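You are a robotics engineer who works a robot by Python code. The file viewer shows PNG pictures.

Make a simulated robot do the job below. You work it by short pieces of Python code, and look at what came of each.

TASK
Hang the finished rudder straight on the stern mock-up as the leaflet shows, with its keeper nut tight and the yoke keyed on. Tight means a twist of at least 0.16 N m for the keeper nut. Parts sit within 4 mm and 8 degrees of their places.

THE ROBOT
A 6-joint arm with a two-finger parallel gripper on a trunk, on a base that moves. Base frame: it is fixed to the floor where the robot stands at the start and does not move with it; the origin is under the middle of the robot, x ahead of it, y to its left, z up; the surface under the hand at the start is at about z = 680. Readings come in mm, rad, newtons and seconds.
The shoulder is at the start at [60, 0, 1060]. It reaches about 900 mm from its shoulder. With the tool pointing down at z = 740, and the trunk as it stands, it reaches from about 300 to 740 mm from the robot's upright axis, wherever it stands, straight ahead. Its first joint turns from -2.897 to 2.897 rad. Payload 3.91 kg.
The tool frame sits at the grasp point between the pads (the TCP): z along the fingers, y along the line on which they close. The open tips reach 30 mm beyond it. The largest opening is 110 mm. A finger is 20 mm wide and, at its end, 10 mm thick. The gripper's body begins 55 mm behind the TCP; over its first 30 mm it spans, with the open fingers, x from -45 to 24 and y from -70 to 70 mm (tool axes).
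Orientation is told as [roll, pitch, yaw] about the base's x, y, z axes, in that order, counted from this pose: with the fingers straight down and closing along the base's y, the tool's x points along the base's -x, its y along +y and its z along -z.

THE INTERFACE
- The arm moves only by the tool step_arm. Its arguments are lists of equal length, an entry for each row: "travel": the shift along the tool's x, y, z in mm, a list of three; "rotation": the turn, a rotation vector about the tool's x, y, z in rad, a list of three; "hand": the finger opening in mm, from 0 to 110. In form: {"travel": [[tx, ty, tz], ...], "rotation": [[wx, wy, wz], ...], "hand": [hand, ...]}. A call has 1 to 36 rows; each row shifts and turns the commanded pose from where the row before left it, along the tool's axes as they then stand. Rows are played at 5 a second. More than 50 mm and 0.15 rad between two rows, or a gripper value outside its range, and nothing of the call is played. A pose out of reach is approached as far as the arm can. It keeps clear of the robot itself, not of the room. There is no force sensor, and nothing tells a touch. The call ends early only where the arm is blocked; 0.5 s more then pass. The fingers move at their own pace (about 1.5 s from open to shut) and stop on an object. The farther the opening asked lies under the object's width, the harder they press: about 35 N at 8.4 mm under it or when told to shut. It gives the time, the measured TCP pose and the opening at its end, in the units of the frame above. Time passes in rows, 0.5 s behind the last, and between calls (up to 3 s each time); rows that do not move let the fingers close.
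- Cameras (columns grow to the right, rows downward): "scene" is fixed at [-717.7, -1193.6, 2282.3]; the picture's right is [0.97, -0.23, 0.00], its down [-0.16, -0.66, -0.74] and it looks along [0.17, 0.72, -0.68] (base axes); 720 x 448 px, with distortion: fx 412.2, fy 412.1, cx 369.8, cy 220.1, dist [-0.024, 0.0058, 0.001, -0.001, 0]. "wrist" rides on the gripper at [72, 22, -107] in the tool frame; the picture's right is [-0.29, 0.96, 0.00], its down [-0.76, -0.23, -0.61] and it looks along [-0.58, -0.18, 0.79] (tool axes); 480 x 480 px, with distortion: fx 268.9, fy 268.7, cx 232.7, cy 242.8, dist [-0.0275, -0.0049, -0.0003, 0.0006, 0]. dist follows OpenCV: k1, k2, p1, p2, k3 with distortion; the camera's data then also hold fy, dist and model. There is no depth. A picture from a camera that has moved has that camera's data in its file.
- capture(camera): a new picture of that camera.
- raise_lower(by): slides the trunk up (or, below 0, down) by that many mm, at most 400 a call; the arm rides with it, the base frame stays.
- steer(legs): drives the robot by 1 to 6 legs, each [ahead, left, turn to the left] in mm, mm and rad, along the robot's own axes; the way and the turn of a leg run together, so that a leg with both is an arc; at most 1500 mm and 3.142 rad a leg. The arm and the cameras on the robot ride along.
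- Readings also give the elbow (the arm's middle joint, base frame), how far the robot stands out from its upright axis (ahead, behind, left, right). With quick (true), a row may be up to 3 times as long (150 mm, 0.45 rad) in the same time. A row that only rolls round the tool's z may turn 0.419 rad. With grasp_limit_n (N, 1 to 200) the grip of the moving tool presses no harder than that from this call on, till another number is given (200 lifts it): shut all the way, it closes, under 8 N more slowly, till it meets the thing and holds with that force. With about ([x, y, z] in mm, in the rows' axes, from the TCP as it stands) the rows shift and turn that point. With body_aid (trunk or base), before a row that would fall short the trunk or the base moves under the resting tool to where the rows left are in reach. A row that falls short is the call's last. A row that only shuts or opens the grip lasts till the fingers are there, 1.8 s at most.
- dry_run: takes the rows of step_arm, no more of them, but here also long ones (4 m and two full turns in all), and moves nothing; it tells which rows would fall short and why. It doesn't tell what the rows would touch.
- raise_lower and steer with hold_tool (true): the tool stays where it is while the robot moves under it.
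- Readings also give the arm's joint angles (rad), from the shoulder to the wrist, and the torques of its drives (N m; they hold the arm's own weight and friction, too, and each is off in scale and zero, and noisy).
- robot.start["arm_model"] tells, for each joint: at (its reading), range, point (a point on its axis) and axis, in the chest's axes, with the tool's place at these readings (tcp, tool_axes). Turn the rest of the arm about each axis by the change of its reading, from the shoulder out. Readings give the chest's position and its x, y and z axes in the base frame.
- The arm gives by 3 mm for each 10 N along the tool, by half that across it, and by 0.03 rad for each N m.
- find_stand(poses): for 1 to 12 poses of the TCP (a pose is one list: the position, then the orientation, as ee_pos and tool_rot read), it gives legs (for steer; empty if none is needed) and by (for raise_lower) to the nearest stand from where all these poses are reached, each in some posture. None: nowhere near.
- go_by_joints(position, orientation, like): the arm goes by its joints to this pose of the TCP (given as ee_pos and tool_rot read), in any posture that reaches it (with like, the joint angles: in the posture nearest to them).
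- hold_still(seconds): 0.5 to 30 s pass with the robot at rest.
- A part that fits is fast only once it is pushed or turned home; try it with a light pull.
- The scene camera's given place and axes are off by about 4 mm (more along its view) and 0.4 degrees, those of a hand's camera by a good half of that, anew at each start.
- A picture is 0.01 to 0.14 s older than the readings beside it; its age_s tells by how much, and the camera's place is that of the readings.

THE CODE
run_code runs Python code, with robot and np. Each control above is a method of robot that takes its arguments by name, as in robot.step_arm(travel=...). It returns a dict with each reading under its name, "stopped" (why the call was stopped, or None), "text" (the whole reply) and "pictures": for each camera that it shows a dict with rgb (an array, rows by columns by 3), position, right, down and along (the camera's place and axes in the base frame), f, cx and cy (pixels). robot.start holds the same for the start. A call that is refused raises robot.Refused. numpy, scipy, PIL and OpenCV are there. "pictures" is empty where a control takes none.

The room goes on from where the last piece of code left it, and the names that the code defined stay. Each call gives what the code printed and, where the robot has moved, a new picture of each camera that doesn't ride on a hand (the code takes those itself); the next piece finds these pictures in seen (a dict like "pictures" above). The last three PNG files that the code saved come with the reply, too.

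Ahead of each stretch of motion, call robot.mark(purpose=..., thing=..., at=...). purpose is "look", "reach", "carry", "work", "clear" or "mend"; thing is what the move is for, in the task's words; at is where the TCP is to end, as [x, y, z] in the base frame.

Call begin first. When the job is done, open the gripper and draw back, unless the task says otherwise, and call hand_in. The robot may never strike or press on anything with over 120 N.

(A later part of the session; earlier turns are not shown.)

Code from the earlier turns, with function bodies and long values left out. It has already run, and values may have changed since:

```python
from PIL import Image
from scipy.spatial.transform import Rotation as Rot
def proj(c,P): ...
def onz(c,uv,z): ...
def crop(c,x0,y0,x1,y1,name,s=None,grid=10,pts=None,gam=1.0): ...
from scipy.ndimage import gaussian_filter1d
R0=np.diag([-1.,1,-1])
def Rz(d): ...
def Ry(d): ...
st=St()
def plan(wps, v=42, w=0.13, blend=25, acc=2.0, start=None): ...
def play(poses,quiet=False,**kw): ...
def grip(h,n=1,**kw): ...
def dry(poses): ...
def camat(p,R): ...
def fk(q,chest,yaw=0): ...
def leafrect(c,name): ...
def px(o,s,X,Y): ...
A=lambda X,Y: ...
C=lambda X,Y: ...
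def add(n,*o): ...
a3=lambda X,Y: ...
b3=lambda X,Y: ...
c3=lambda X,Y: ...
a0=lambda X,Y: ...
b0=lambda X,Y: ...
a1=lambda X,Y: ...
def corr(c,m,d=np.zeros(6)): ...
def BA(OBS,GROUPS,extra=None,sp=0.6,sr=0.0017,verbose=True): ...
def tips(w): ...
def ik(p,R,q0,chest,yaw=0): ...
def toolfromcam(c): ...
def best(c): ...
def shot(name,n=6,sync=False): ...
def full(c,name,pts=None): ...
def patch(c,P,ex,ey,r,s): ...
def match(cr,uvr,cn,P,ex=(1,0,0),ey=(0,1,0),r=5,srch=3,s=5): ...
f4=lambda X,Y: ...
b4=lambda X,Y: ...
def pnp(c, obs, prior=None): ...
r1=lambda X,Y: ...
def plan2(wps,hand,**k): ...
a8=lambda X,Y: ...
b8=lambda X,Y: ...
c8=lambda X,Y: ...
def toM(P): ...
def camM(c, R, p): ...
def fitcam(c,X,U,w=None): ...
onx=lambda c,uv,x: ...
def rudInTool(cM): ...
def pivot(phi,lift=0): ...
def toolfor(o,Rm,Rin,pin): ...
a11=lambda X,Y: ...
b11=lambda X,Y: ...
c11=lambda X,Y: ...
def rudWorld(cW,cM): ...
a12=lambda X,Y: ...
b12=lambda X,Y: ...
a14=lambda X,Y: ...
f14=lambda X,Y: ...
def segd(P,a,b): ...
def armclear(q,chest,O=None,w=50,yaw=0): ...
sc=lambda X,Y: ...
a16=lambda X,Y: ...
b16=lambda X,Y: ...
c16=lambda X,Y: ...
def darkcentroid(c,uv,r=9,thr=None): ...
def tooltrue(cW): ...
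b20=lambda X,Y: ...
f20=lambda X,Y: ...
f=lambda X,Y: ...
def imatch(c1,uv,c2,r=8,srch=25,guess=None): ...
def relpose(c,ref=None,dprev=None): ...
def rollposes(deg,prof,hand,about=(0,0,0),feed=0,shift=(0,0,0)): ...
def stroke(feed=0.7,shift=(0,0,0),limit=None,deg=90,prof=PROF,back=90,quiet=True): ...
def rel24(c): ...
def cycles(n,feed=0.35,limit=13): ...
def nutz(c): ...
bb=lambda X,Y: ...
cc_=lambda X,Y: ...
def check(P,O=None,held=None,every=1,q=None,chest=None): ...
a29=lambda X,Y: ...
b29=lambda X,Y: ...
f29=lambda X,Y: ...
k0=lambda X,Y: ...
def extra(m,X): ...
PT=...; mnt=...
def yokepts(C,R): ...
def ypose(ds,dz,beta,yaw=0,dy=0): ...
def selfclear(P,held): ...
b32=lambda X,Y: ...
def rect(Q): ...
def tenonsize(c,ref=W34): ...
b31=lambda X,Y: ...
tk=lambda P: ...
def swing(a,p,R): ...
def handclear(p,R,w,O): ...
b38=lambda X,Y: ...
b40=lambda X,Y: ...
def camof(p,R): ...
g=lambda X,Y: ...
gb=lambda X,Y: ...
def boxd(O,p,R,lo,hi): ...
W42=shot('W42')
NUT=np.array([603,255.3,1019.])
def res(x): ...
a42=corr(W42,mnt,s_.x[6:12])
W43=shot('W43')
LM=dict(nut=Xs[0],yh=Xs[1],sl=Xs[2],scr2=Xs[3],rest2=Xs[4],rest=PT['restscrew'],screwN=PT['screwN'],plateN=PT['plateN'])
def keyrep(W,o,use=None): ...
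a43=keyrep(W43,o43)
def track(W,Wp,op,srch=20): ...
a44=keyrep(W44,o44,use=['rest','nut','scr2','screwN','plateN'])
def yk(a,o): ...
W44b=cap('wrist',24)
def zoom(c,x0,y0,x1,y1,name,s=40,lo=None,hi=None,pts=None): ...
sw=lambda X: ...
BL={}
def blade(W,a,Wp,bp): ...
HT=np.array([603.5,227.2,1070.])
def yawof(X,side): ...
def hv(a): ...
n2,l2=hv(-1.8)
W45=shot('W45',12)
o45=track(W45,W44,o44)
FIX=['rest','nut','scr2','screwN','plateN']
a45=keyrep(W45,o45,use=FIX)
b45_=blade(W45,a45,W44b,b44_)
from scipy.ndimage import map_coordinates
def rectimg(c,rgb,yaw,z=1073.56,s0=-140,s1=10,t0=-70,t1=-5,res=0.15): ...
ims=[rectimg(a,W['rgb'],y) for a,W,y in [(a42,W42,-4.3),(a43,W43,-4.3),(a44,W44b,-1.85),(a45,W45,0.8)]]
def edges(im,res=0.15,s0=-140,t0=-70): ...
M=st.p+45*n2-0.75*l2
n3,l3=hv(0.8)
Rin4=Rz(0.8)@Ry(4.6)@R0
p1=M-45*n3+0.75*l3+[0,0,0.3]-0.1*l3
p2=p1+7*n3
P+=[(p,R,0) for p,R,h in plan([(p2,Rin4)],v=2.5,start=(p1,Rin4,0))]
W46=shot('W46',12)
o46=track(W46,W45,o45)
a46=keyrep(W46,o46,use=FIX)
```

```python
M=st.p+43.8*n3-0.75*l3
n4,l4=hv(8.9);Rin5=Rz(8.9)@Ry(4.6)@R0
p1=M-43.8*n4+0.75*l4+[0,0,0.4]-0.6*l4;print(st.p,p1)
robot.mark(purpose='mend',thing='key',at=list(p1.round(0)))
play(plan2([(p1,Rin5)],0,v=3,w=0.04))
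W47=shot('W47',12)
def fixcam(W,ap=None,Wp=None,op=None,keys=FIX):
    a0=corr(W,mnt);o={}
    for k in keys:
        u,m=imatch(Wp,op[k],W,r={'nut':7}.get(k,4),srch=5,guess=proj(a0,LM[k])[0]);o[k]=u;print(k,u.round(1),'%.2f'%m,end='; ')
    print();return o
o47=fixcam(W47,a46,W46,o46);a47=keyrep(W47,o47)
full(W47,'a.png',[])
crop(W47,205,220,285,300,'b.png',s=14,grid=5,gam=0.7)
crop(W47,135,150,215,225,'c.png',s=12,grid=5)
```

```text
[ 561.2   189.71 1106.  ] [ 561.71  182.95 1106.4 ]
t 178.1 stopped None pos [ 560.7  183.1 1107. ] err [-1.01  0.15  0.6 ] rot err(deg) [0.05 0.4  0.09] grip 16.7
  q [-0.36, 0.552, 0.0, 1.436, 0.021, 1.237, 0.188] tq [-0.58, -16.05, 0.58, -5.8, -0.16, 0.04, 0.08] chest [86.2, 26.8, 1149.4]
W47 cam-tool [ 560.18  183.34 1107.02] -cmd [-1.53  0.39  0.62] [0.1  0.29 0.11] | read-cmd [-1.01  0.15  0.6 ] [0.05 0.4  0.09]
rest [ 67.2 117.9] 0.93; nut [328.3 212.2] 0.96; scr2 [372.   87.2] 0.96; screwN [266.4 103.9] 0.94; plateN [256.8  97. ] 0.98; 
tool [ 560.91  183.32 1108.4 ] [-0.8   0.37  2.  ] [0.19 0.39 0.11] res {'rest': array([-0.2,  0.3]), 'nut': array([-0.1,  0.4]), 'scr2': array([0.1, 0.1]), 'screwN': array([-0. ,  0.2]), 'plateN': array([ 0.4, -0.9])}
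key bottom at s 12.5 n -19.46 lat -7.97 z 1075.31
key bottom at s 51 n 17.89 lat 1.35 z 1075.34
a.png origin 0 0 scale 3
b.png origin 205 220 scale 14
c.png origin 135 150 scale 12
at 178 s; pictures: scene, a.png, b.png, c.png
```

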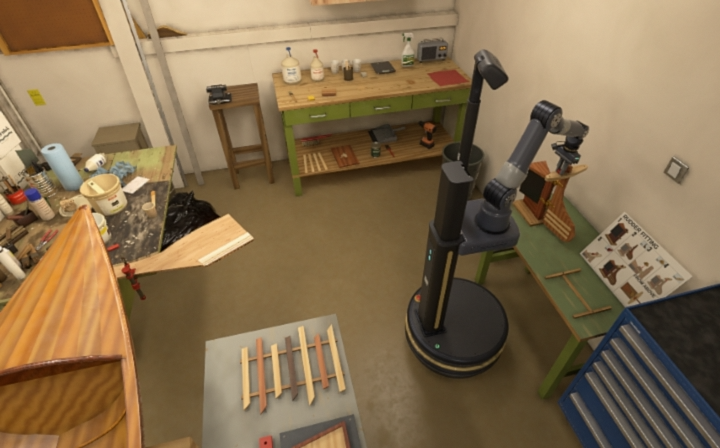

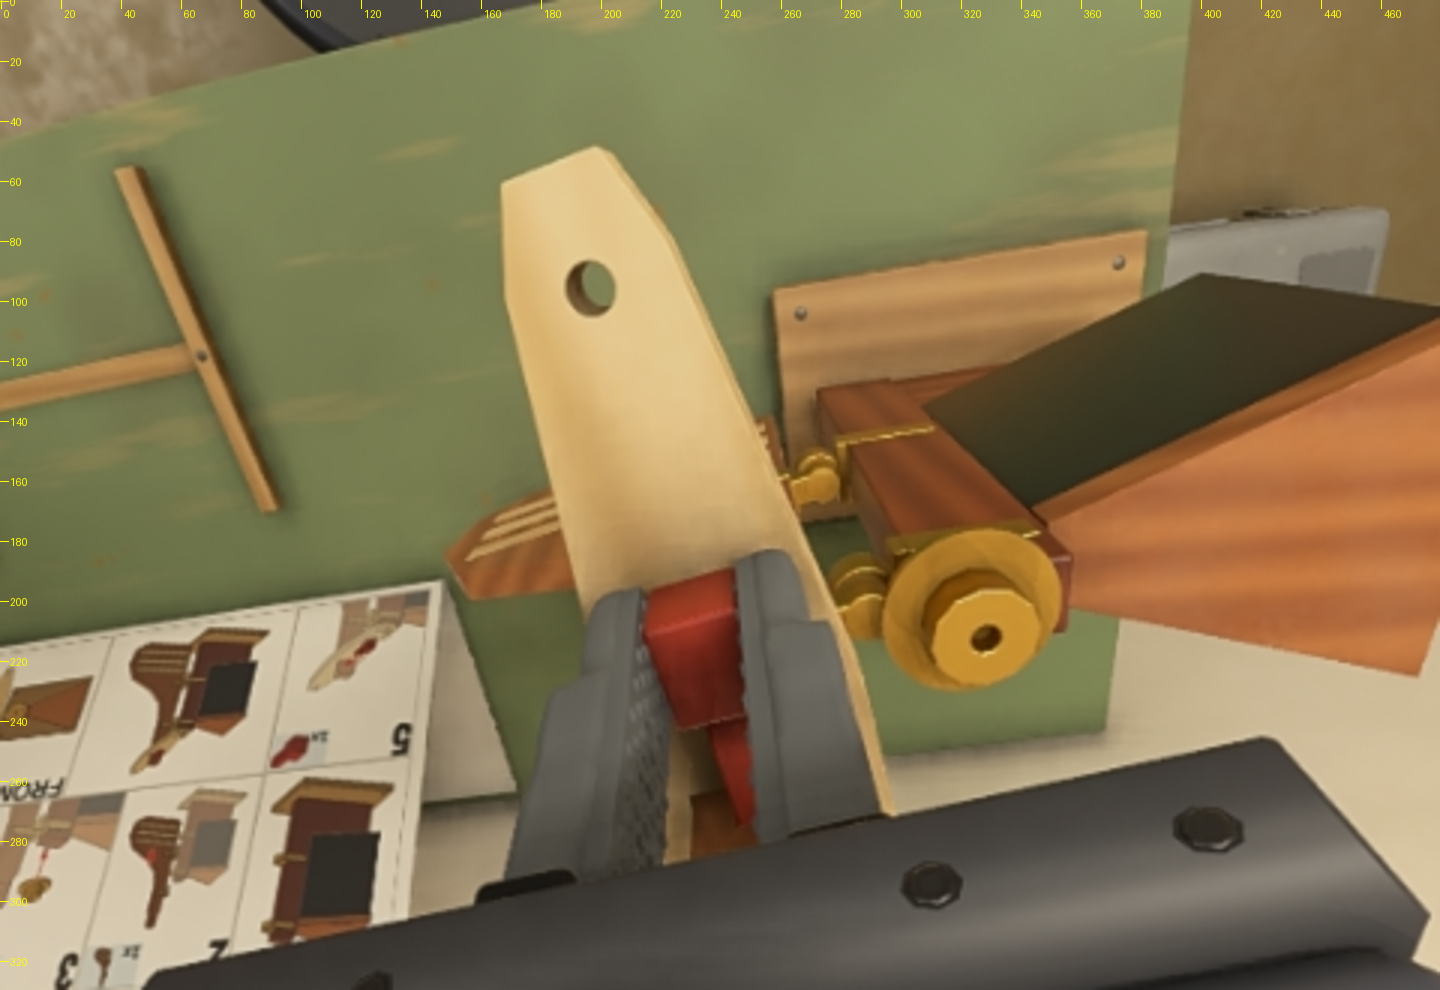

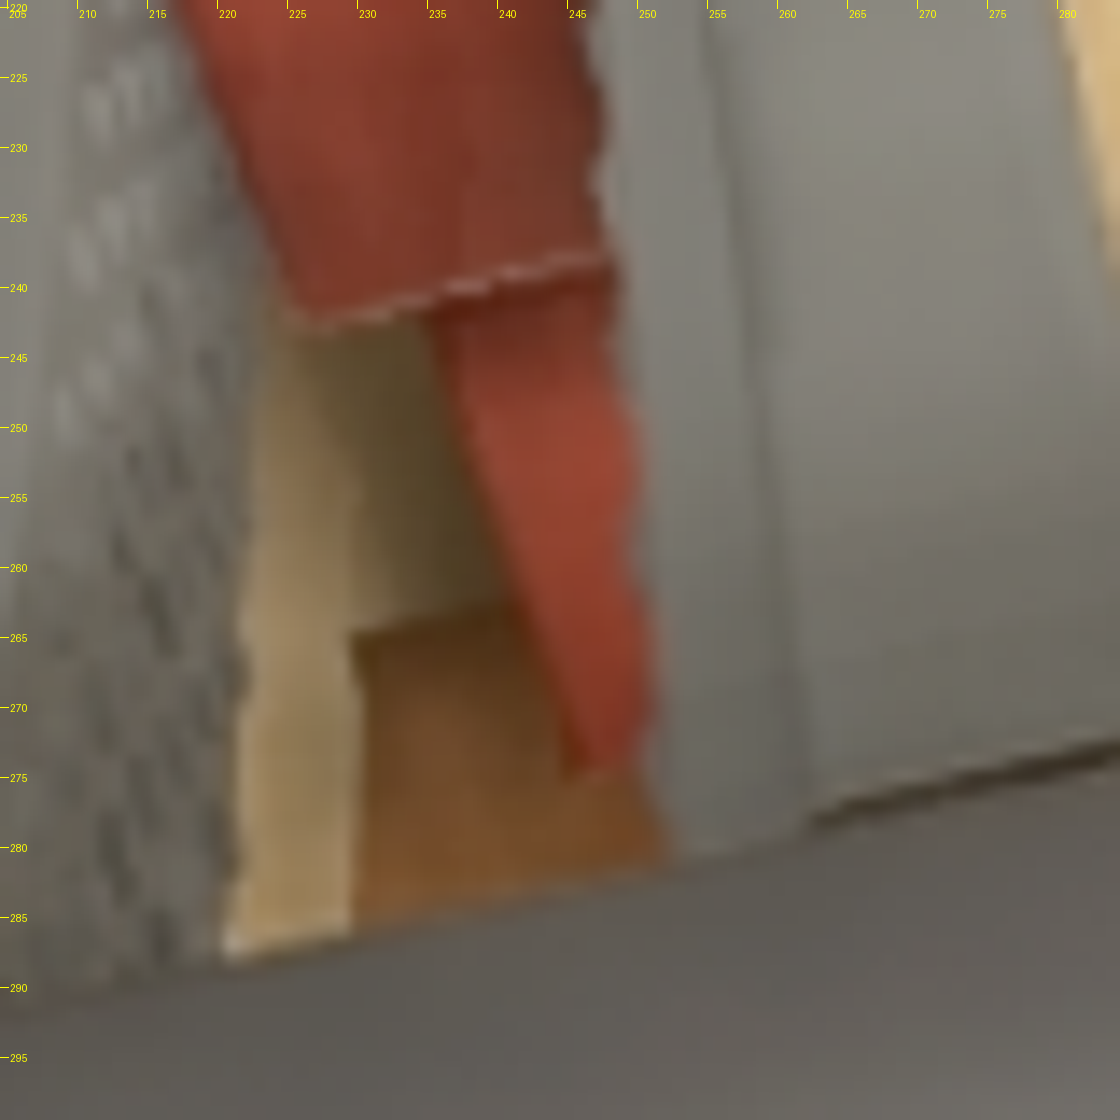

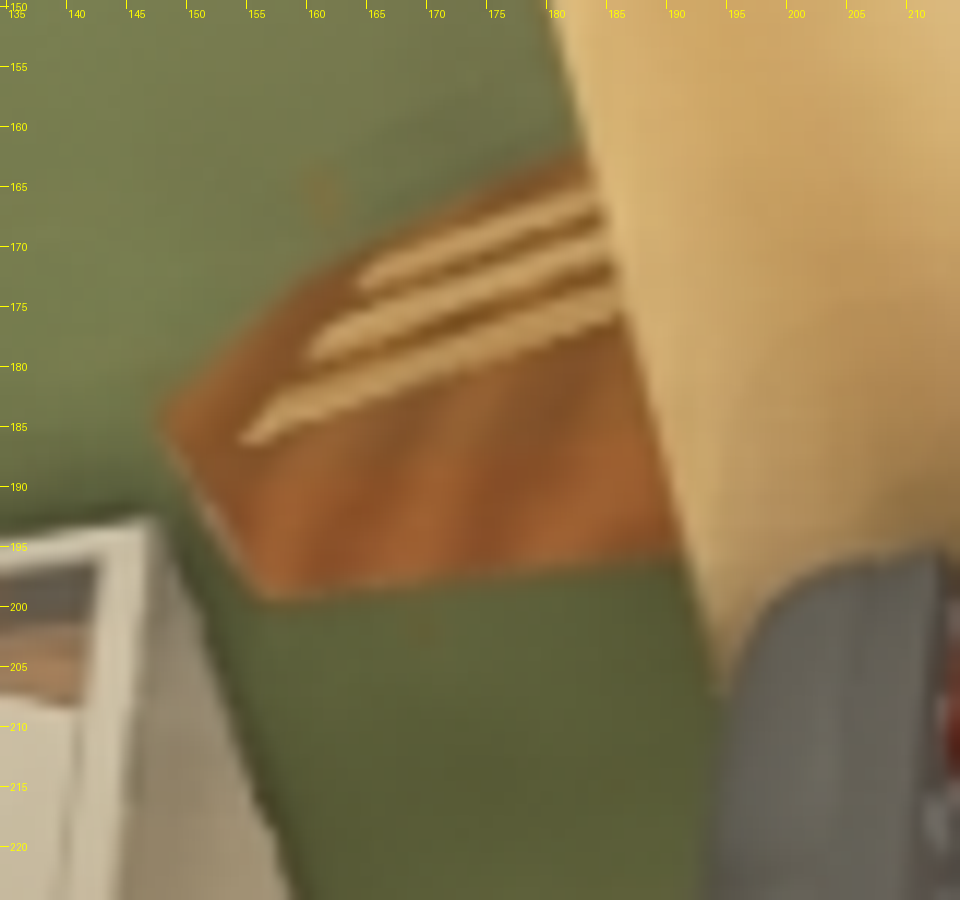

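```python
b47_=dict(st=px((135,150),12,238,443),co=px((135,150),12,260,602))
for k,u in b47_.items():
    X=onz(a47,u,BL[k][2]);print(k,X,'yaw %.2f'%yawof(X,-1 if k=='st' else 1))
o47['yh']=f(591,288);o47['sl']=px((205,220),14,347,633);yk(a47,o47)
zoom(W47,225,250,258,285,'b.png',s=32,lo=10,hi=170)
pt,Rt=tooltrue(a47)
def rud(psi):
    nn,ll=hv(psi);return HT-36.9*ll+[0,0,-HT[2]],nn,ll
for psi in (9,10,11):
    C,nn,ll=rud(psi);Rl=Rt@(Ry(5)@R0).T
    print(psi,[(s,round((pt+Rl@np.array([s,-.75,0])-C)@nn,1),round((pt+Rl@np.array([s,-.75,0])-C)@ll,2)) for s in (-8.6,12.5,43,49.5)])
```

```text
st [631.31  39.54 812.05] yaw 10.74
co [647.62  42.22 828.6 ] yaw 11.11
yh [ 500.98  172.13 1073.56] [ 10.42 -29.84   0.  ] sl [14.46 -2.01  0.  ] swing by yh 15.42
b.png origin 225 250 scale 32
9 [(-8.6, np.float64(-57.5), np.float64(-0.53)), (12.5, np.float64(-36.4), np.float64(-0.53)), (43, np.float64(-5.9), np.float64(-0.53)), (49.5, np.float64(0.6), np.float64(-0.53))]
10 [(-8.6, np.float64(-58.2), np.float64(0.48)), (12.5, np.float64(-37.1), np.float64(0.11)), (43, np.float64(-6.6), np.float64(-0.42)), (49.5, np.float64(-0.1), np.float64(-0.53))]
11 [(-8.6, np.float64(-58.8), np.float64(1.5)), (12.5, np.float64(-37.7), np.float64(0.76)), (43, np.float64(-7.2), np.float64(-0.3)), (49.5, np.float64(-0.7), np.float64(-0.52))]
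at 178 s; pictures: b.png
```

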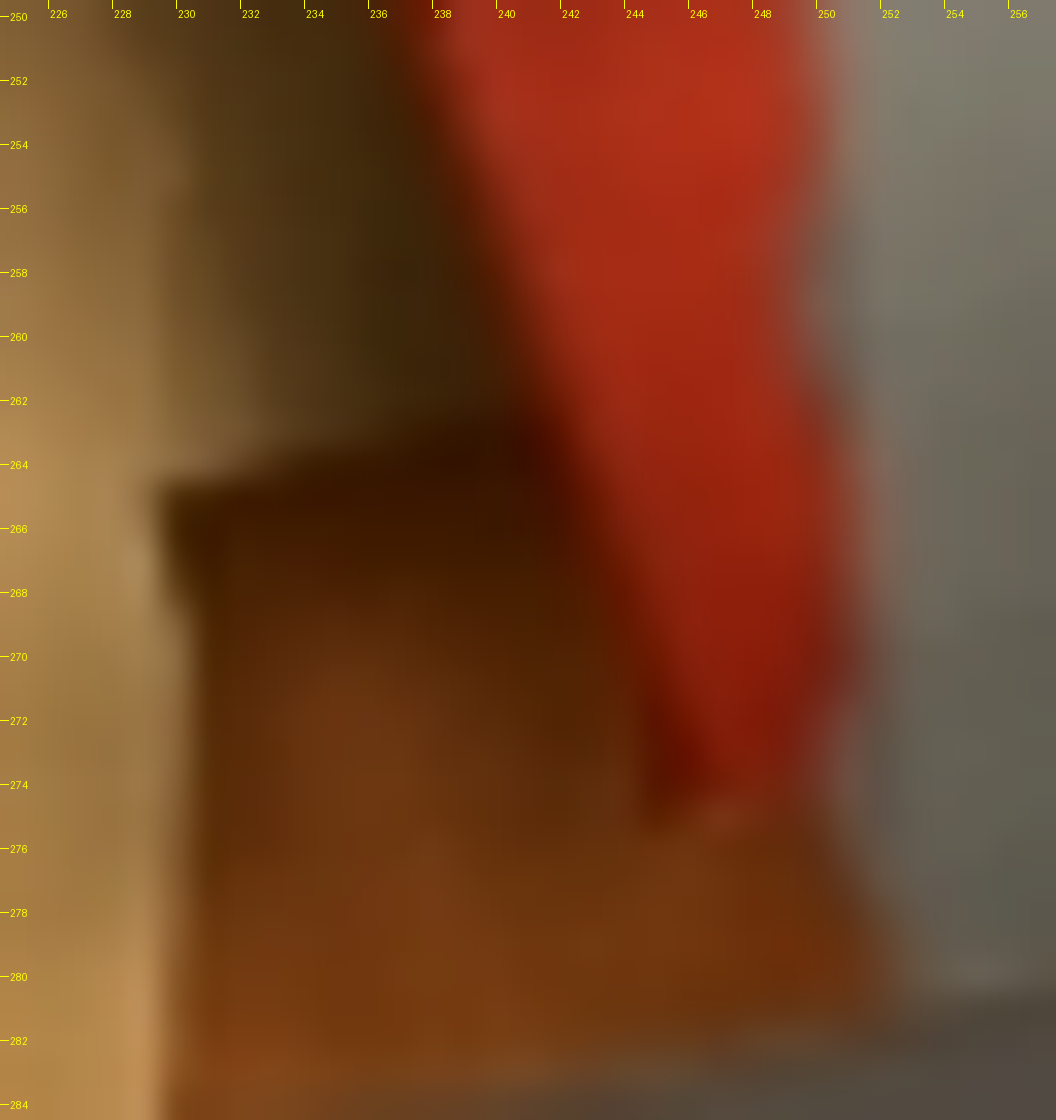

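```python
PSI=10.9;LEAN=10
OFF=np.array([-0.8,0.4,2.0])
def pinch(psi,nA,w,zA,lat=0.5,lean=LEAN,dC=0.5):
    C,nn,ll=rud(psi);R=Rz(psi)@Ry(-lean)@Rz(-90)@R0
    A=C+(nA+dC)*nn+lat*ll+[0,0,zA];yt=R[:,1];zt=R[:,2]
    return A+w/2*yt-30*zt+0.75*yt-OFF,R
pp,Rp=pinch(PSI,-64,79,1084.5);print(pp,Rp,Rp[:,1],Rp[:,2])
def boxpts(lo,hi,d=1.5):
    ax=[np.linspace(a,b,int((b-a)/d)+2) for a,b in zip(lo,hi)];return np.array(np.meshgrid(*ax)).reshape(3,-1).T
def world(Q,psi): C,nn,ll=rud(psi);return C+Q[:,:1]*nn+Q[:,1:2]*ll+Q[:,2:]*np.array([0,0,1.])
def parts(psi,rear):
    return dict(tenon=world(boxpts([-7.2,-15.7,1074],[8.2,15.7,1108.5]),psi),head=world(boxpts([rear,-7.5,1074],[rear+21,10,1093.7]),psi),
      shank=world(boxpts([rear+21,-4.8,1074],[rear+60,4.8,1087]),psi),yoke=world(boxpts([-130,-27,1072],[130,27,1074.3],3),psi))
def fclear(p,R,w,O):
    p=p+OFF-0.75*R[:,1];out={}
    for k,X in O.items():
        out[k]=round(min(min(boxd(X,p,R,[-10,s*w/2 if s>0 else -w/2-t,z0],[10,w/2+t if s>0 else -w/2,z1]).min() for s in (1,-1)) for t,z0,z1 in [(10,8,30),(18,-55,8)]),1)
    return out
O1=parts(PSI,-58.8)
pU=st.p+[0,0,26];pM=(pU+pp)/2;pM[2]=1143
Rmid=Rz(PSI)@Ry(-3)@Rz(-50)@R0
pT=pp+[0,0,22]
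Pp=plan([(pU,st.R,32),(pM,Rmid,62),(pT,Rp,79),(pp,Rp,79,9)],v=22,w=0.145,blend=10,start=(st.p,st.R,32))
# openings in steps of at least 3 mm
hh=32;Pp2=[]
for p,R,h in Pp:
    if h-hh>=4 and (79-h>=3 or h>78.9): hh=round(h,1) if h<78.9 else 79
    Pp2.append((p,R,hh))
for p,R,h in Pp2: print(p.round(0),h,{k:float(v) for k,v in fclear(p,R,h,O1).items()})
_=check(Pp2,every=4)
```

```text
[ 582.64  185.56 1119.03] [[-0.19  0.97  0.17]
 [ 0.98  0.19  0.03]
 [-0.    0.17 -0.98]] [0.97 0.19 0.17] [ 0.17  0.03 -0.98]
[ 562.  183. 1112.] 32 {'tenon': 32.7, 'head': 6.9, 'shank': 11.5, 'yoke': 8.8}
[ 562.  183. 1128.] 32 {'tenon': 33.9, 'head': 8.9, 'shank': 17.0, 'yoke': 25.1}
[ 563.  183. 1134.] 36.7 {'tenon': 30.0, 'head': 14.1, 'shank': 22.6, 'yoke': 31.2}
[ 565.  183. 1136.] 41.8 {'tenon': 24.5, 'head': 16.9, 'shank': 24.5, 'yoke': 33.1}
[ 567.  184. 1138.] 46.8 {'tenon': 18.5, 'head': 18.7, 'shank': 26.2, 'yoke': 34.9}
[ 569.  184. 1139.] 51.9 {'tenon': 12.4, 'head': 20.0, 'shank': 27.8, 'yoke': 36.6}
[ 570.  184. 1141.] 57.0 {'tenon': 7.8, 'head': 21.2, 'shank': 29.2, 'yoke': 37.7}
[ 572.  184. 1143.] 62.0 {'tenon': 8.1, 'head': 22.2, 'shank': 30.6, 'yoke': 38.6}
[ 574.  185. 1143.] 62.0 {'tenon': 8.4, 'head': 19.9, 'shank': 30.4, 'yoke': 37.2}
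[ 576.  185. 1142.] 68.9 {'tenon': 9.1, 'head': 18.6, 'shank': 31.0, 'yoke': 35.4}
[ 579.  185. 1142.] 68.9 {'tenon': 9.6, 'head': 16.5, 'shank': 31.5, 'yoke': 33.9}
[ 581.  185. 1141.] 75.8 {'tenon': 10.7, 'head': 15.2, 'shank': 33.5, 'yoke': 32.0}
[ 583.  186. 1138.] 75.8 {'tenon': 9.4, 'head': 10.4, 'shank': 29.4, 'yoke': 27.6}
[ 583.  186. 1128.] 75.8 {'tenon': 4.2, 'head': 3.1, 'shank': 22.9, 'yoke': 17.7}
[ 583.  186. 1121.] 75.8 {'tenon': 3.0, 'head': 3.1, 'shank': 17.5, 'yoke': 11.1}
[ 583.  186. 1119.] 75.8 {'tenon': 2.6, 'head': 3.2, 'shank': 15.9, 'yoke': 8.9}
[ 562.  183. 1112.]  [-0.35  0.55  0.    1.43  0.02  1.24  0.19] fing 7 body 54 hand 79
[ 567.  184. 1138.]  [-0.34  0.49  0.    1.42  0.02  1.24  0.6 ] fing 12 body 83 hand 106
[ 574.  185. 1143.]  [-0.35  0.46  0.    1.46 -0.01  1.15  1.18] fing 6 body 90 hand 111
[ 583.  186. 1138.]  [-0.36  0.44  0.    1.51 -0.03  1.02  1.75] fing 13 body 85 hand 105
[ 583.  186. 1119.]  [-0.36  0.47  0.    1.53 -0.04  0.97  1.76] fing 7 body 66 hand 87
at 178 s; pictures: none, as the robot has not moved
```

```python
hs=[32,32,37,42,47,52,57,62,66,70,75,80,80,80,80,80]
Pp3=[(p,R,h) for (p,R,_),h in zip(Pp2,hs)]
robot.mark(purpose='reach',thing='key',at=list(pp.round(0)))
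play([(st.p,st.R,32)])
W48=shot('W48');crop(W48,170,160,320,310,'a.png',s=7,grid=10,gam=0.8)
u,m=imatch(W47,(229,210),W48,r=9,srch=10);print('key moved px',u-[229,210],m)
if np.linalg.norm(u-[229,210])<4:
    play(Pp3[:13]+[(Pp3[13][0]+[0,0,2],Rp,80)]+[(pp+[0,0,5],Rp,80),(pp+[0,0,1.5],Rp,80),(pp,Rp,80)])
    W49=shot('W49');full(W49,'b.png',[])
```

```text
t 178.8 stopped None pos [ 560.3  183.2 1107.3] err [-1.41  0.25  0.9 ] rot err(deg) [-0.    0.39  0.09] grip 32.0
  q [-0.361, 0.552, 0.0, 1.438, 0.019, 1.237, 0.192] tq [-0.28, -15.45, 0.45, -5.34, -0.09, 0.08, 0.06] chest [86.1, 26.8, 1149.4]
W48 cam-tool [ 559.8   183.45 1107.41] -cmd [-1.9   0.5   1.01] [-0.    0.23  0.11] | read-cmd [-1.41  0.25  0.9 ] [-0.    0.39  0.09]
a.png origin 170 160 scale 7
key moved px [2.8  8.25] 0.813845694065094
at 179 s; pictures: scene, a.png
```

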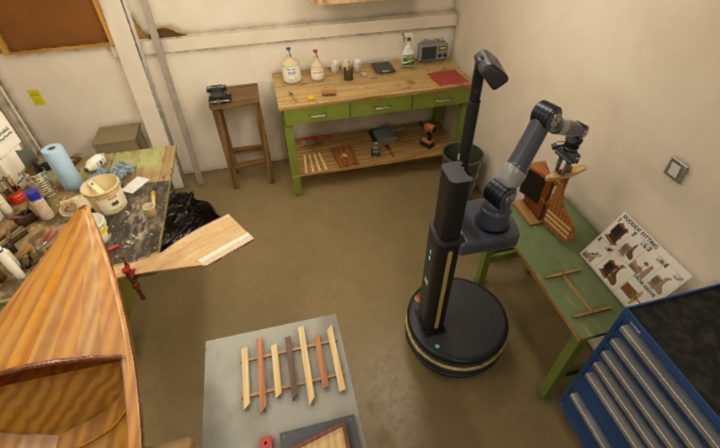

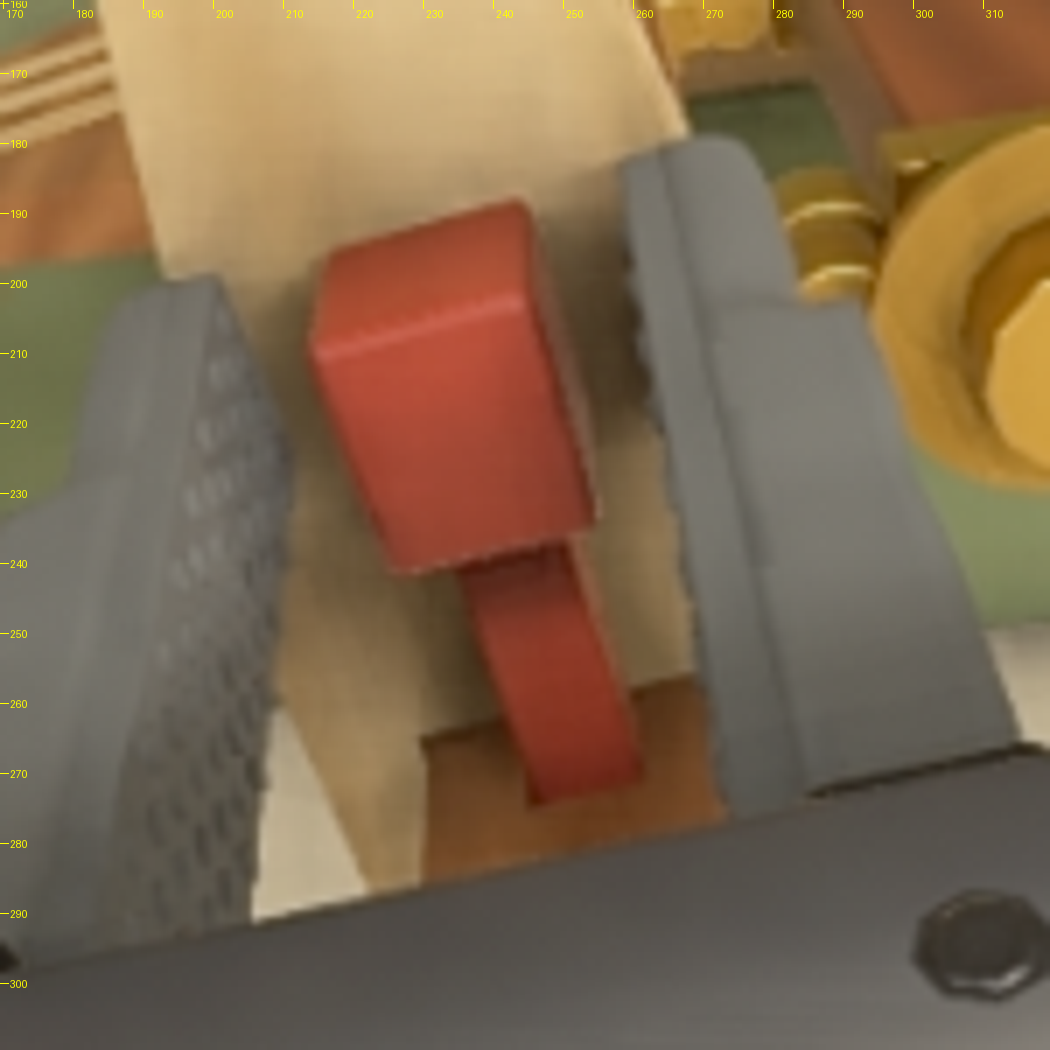

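```python
play(Pp3[:13]+[(Pp3[13][0]+[0,0,2],Rp,80)]+[(pp+[0,0,5],Rp,80),(pp+[0,0,1.5],Rp,80),(pp,Rp,80)])
W49=shot('W49');full(W49,'b.png',[])
```

```text
t 182.3 stopped None pos [ 582.   187.9 1121.1] err [-0.64  2.34  2.07] rot err(deg) [-0.13  0.06  0.15] grip 80.3
  q [-0.372, 0.461, 0.0, 1.534, -0.035, 0.976, 1.759] tq [-0.14, -13.19, 0.42, -5.73, -0.17, -0.27, 0.06] chest [86.0, 26.7, 1149.4]
W49 cam-tool [ 582.9   184.65 1122.8 ] -cmd [ 0.27 -0.91  3.77] [-0.13  0.06  0.14] | read-cmd [-0.64  2.34  2.07] [-0.13  0.06  0.15]
b.png origin 0 0 scale 3
at 182 s; pictures: scene, b.png
```

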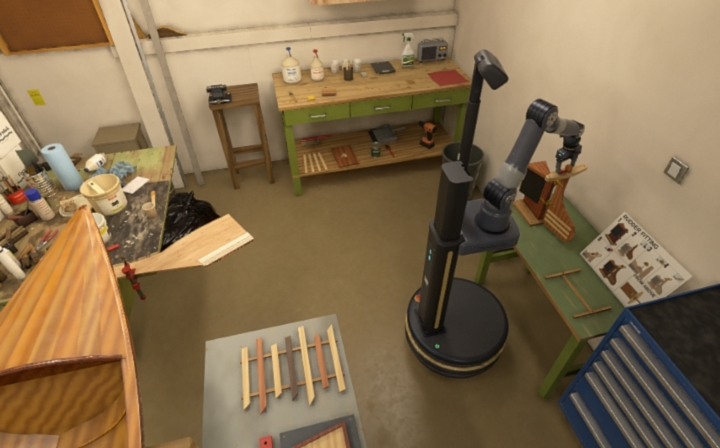

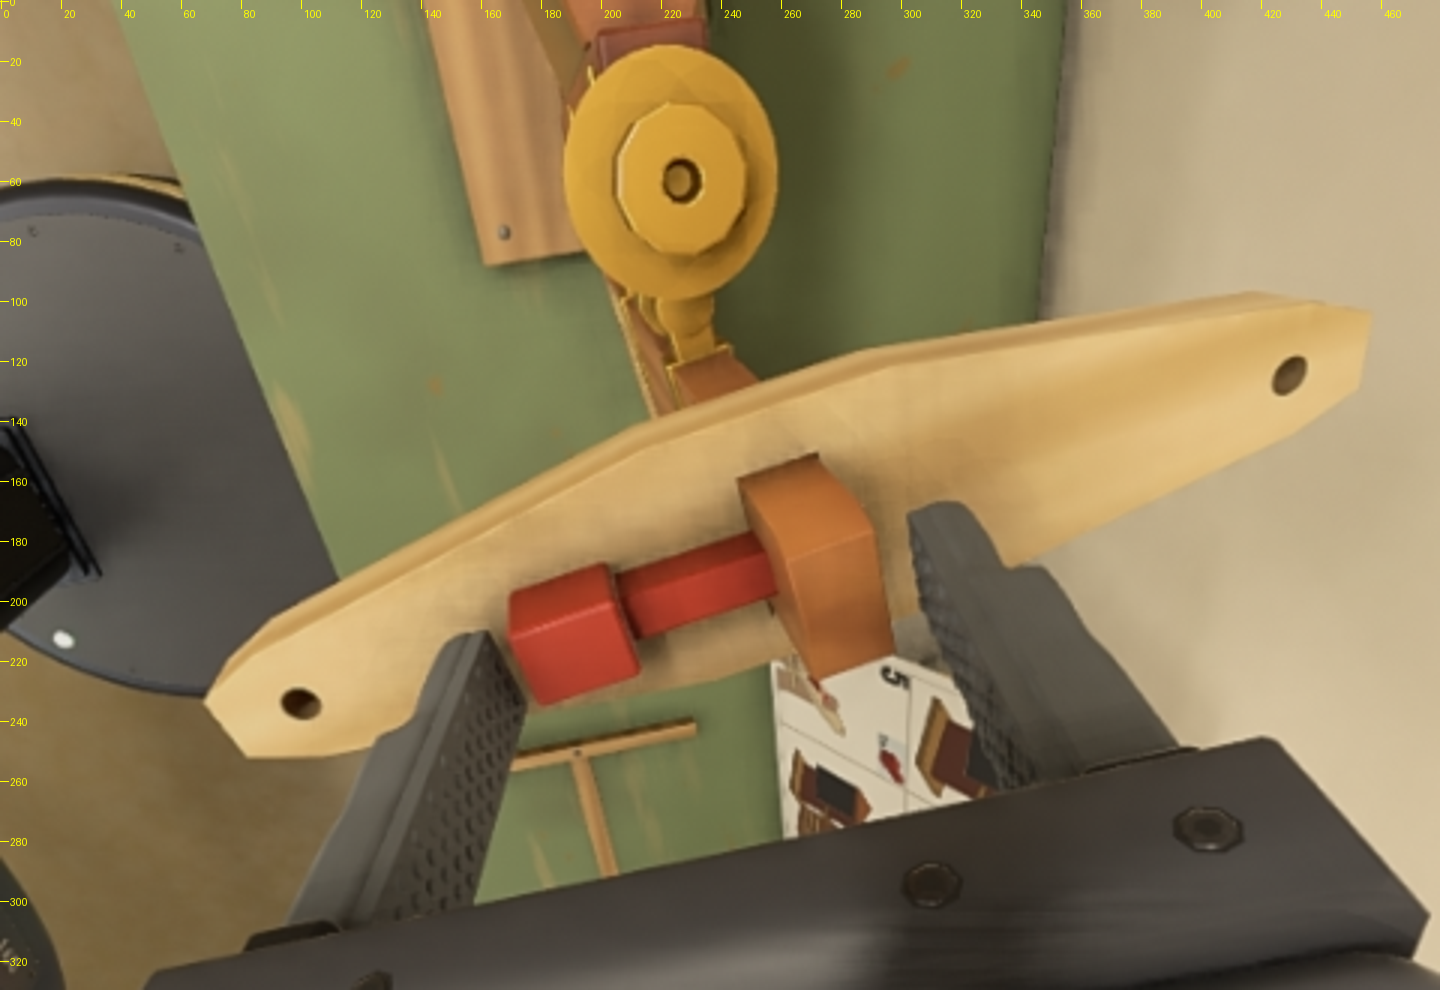

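```python
crop(W49,135,140,335,260,'a.png',s=7,grid=5,gam=0.9)
c49,d=pnp(W49,[(NUT,f(681,181)),(PT['screwN'],f(504,233)),(PT['restscrew'],f(577,752)),(PT['plateN'],f(485,266))]);print(d)
pt,Rt=tooltrue(c49);print(pt,pt-st.p,np.degrees(Rot.from_matrix(Rt@st.R.T).as_rotvec()))
print('yoke holes',onz(c49,f(301,703),1074),onz(c49,f(1290,376),1074))
A,B=onz(c49,f(301,703),1074),onz(c49,f(1290,376),1074);print(np.degrees(np.arctan2(*(B-A)[[1,0]])),np.linalg.norm(B-A),(A+B)/2)
```

```text
a.png origin 135 140 scale 7
[ 0.08  1.32  0.31 -0.    0.    0.  ]
[ 583.06  185.91 1123.15] [0.42 0.35 4.12] [-0.16  0.07  0.21]
yoke holes [ 500.82  171.98 1074.  ] [ 721.92  208.88 1074.  ]
9.476610899068998 224.1532298119075 [ 611.37  190.43 1074.  ]
at 182 s; pictures: a.png
```

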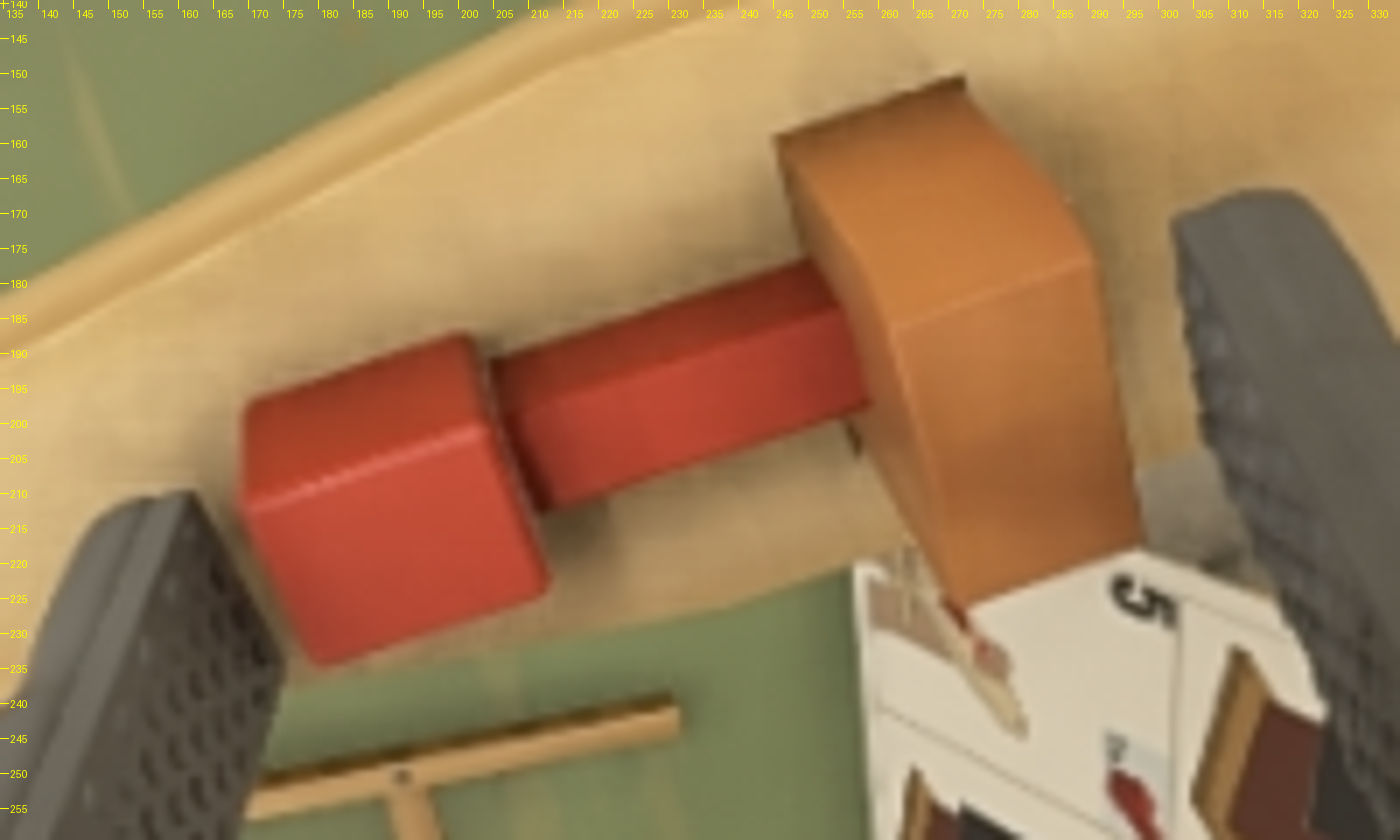

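```python
h_=lambda X,Y:px((135,140),7,X,Y)
C,nn,ll=rud(PSI)
loc=lambda X:np.array([(X-C)@nn,(X-C)@ll,X[2]]).round(2)
for nm,u,z in [('tenTop N+',(895,332),1108.3),('tenTop F+',(1092,258),1108.3),('tenTop F-',(1143,548),1108.3),('tenTop N-',(957,610),1108.3),
 ('slot N+',(773,135),1074),('slot F+',(965,74),1074),('headTop R+',(243,515),1093),('headTop F+',(485,425),1093),('headTop F-',(552,588),1093),('headTop R-',(315,670),1093),
 ('headBot R+',(243,403),1074),('headBot F+',(468,331),1074),('shankBot0',(497,358),1074),('shankBot1',(805,260),1074),('shankTop+1',(840,308),1086),('shankTop-1',(872,403),1086),('shankTop-0',(550,512),1086)]:
    print(nm,loc(onz(c49,h_(*u),z)))
for nm,q in [('near tip +',[10,-40.15-.75,30]),('near tip -',[-10,-40.15-.75,30]),('far tip +',[10,40.15-.75,30]),('far tip -',[-10,40.15-.75,30])]:
    X=pt+Rt@np.array(q);print(nm,loc(X),((proj(c49,X)[0]-[135,140]+.5)*7).round())
```

```text
tenTop N+ [  -6.78   11.7  1108.3 ]
tenTop F+ [   8.36   12.   1108.3 ]
tenTop F- [   8.25  -13.82 1108.3 ]
tenTop N- [  -7.46  -13.51 1108.3 ]
slot N+ [  -7.54   15.97 1074.  ]
slot F+ [   9.79   15.31 1074.  ]
headTop R+ [ -59.44    8.21 1093.  ]
headTop F+ [ -38.37    8.45 1093.  ]
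headTop F- [ -38.39   -8.04 1093.  ]
headTop R- [ -60.08   -7.82 1093.  ]
headBot R+ [ -59.39    9.42 1074.  ]
headBot F+ [ -38.31    8.57 1074.  ]
shankBot0 [ -36.8     5.22 1074.  ]
shankBot1 [  -7.79    4.07 1074.  ]
shankTop+1 [  -7.39    4.24 1086.  ]
shankTop-1 [  -6.87   -5.35 1086.  ]
shankTop-0 [ -36.64   -4.83 1086.  ]
near tip + [ -63.05   10.   1086.54] [196. 475.]
near tip - [ -62.98  -10.   1086.59] [294. 661.]
far tip + [  16.05   10.33 1100.35] [1155.  206.]
far tip - [  16.12   -9.67 1100.4 ] [1191.  429.]
at 182 s; pictures: none, as the robot has not moved
```

```python
pS=st.p.copy();yt=Rp[:,1]
def pw(w):
    dn=-4.9+(80-w)/0.985
    return pS+dn*nn+(w-80)/2*yt+[0,0,-1.5]-min(1,(80-w)/35)*1.0*ll
robot.mark(purpose='work',thing='key',at=list(pw(40).round(0)))
ws=[76,72,68,64,60]
P=[(pS+[0,0,-1],Rp,76),(pw(72),Rp,72),(pw(68),Rp,72),(pw(64),Rp,72),(pw(60),Rp,68),(pw(56),Rp,64),(pw(56),Rp,60),(pw(56),Rp,56)]
for p,R,h in P: print(p.round(1),h)
play(P,grasp_limit_n=12)
W50=shot('W50');full(W50,'b.png',[])
```

```text
[ 582.6  185.6 1118. ] 76
[ 582.   185.2 1116.8] 72
[ 584.1  185.5 1116.5] 72
[ 586.1  185.8 1116.1] 72
[ 588.2  186.  1115.8] 68
[ 590.3  186.3 1115.4] 64
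[ 590.3  186.3 1115.4] 60
[ 590.3  186.3 1115.4] 56
t 184.4 stopped None pos [ 589.5  187.5 1116.6] err [-0.78  1.17  1.15] rot err(deg) [0.18 0.3  0.2 ] grip 55.9
  q [-0.367, 0.487, 0.0, 1.513, -0.03, 0.972, 1.751] tq [-0.14, -14.45, 0.63, -5.6, -0.04, -0.2, 0.02] chest [86.1, 26.7, 1149.4]
W50 cam-tool [ 591.34  186.67 1115.99] -cmd [1.07 0.33 0.54] [0.08 0.31 0.22] | read-cmd [-0.78  1.17  1.15] [0.18 0.3  0.2 ]
b.png origin 0 0 scale 3
at 184 s; pictures: scene, b.png
```

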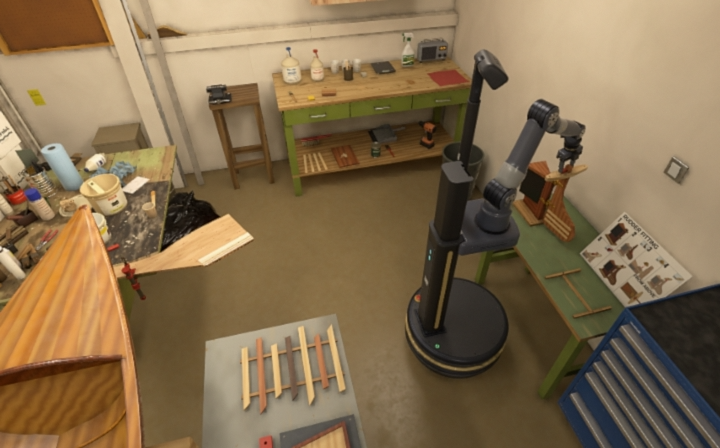

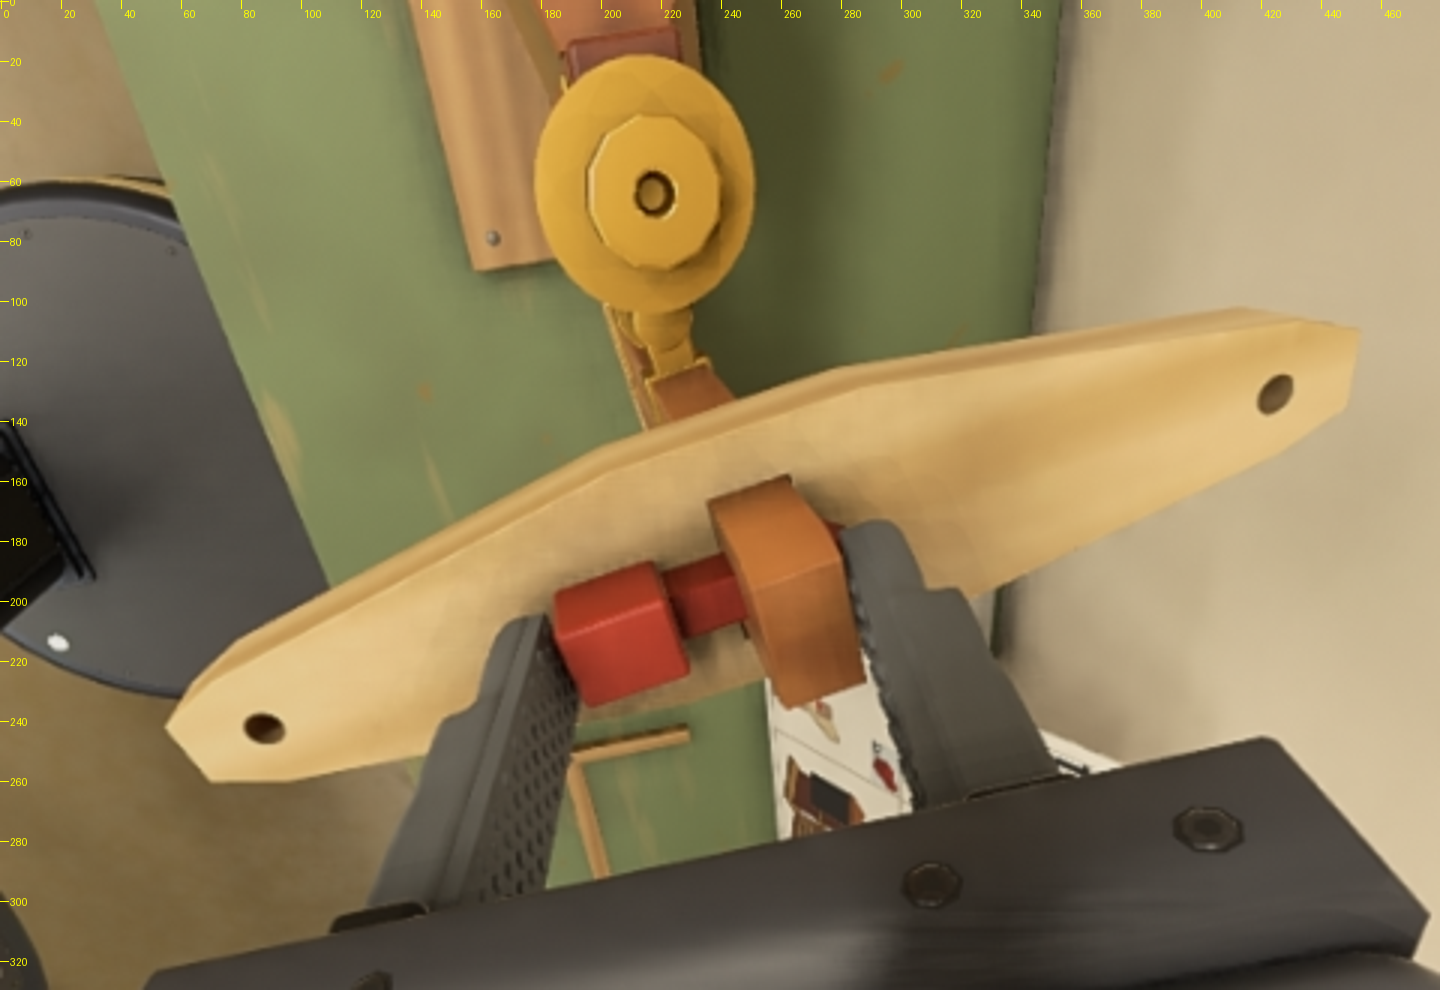

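```python
up=np.array([0,0,1.0])
P=[(pw(52)+up,Rp,56),(pw(48)+up,Rp,56),(pw(44)+up,Rp,52),(pw(42.5)+up,Rp,48),(pw(42.5)+up,Rp,44),(pw(42.5)+up,Rp,44)]
play(P,grasp_limit_n=12)
play([(st.p,Rp,30)]*3,grasp_limit_n=25)
W51=shot('W51');full(W51,'b.png',[])
crop(W51,160,140,320,260,'a.png',s=8,grid=5,gam=0.8)
```

```text
t 186.1 stopped None pos [ 596.5  188.7 1116.9] err [-0.77  1.34  1.62] rot err(deg) [0.02 0.5  0.2 ] grip 43.9
  q [-0.363, 0.506, 0.0, 1.484, -0.03, 0.988, 1.749] tq [-0.19, -14.51, 0.54, -5.78, -0.11, -0.19, 0.03] chest [86.1, 26.7, 1149.4]
t 191.7 stopped None pos [ 596.   189.4 1116.8] err [-1.27  2.04  1.52] rot err(deg) [-0.45  0.82  0.2 ] grip 40.2
  q [-0.365, 0.508, 0.0, 1.478, -0.033, 1.0, 1.751] tq [0.2, -13.9, 0.61, -5.42, -0.31, -0.38, 0.07] chest [86.0, 26.8, 1149.4]
W51 cam-tool [ 597.07  188.   1117.31] -cmd [-0.2   0.64  2.04] [-0.42  0.86  0.12] | read-cmd [-1.27  2.04  1.52] [-0.45  0.82  0.2 ]
b.png origin 0 0 scale 3
a.png origin 160 140 scale 8
at 193 s; pictures: scene, b.png, a.png
```

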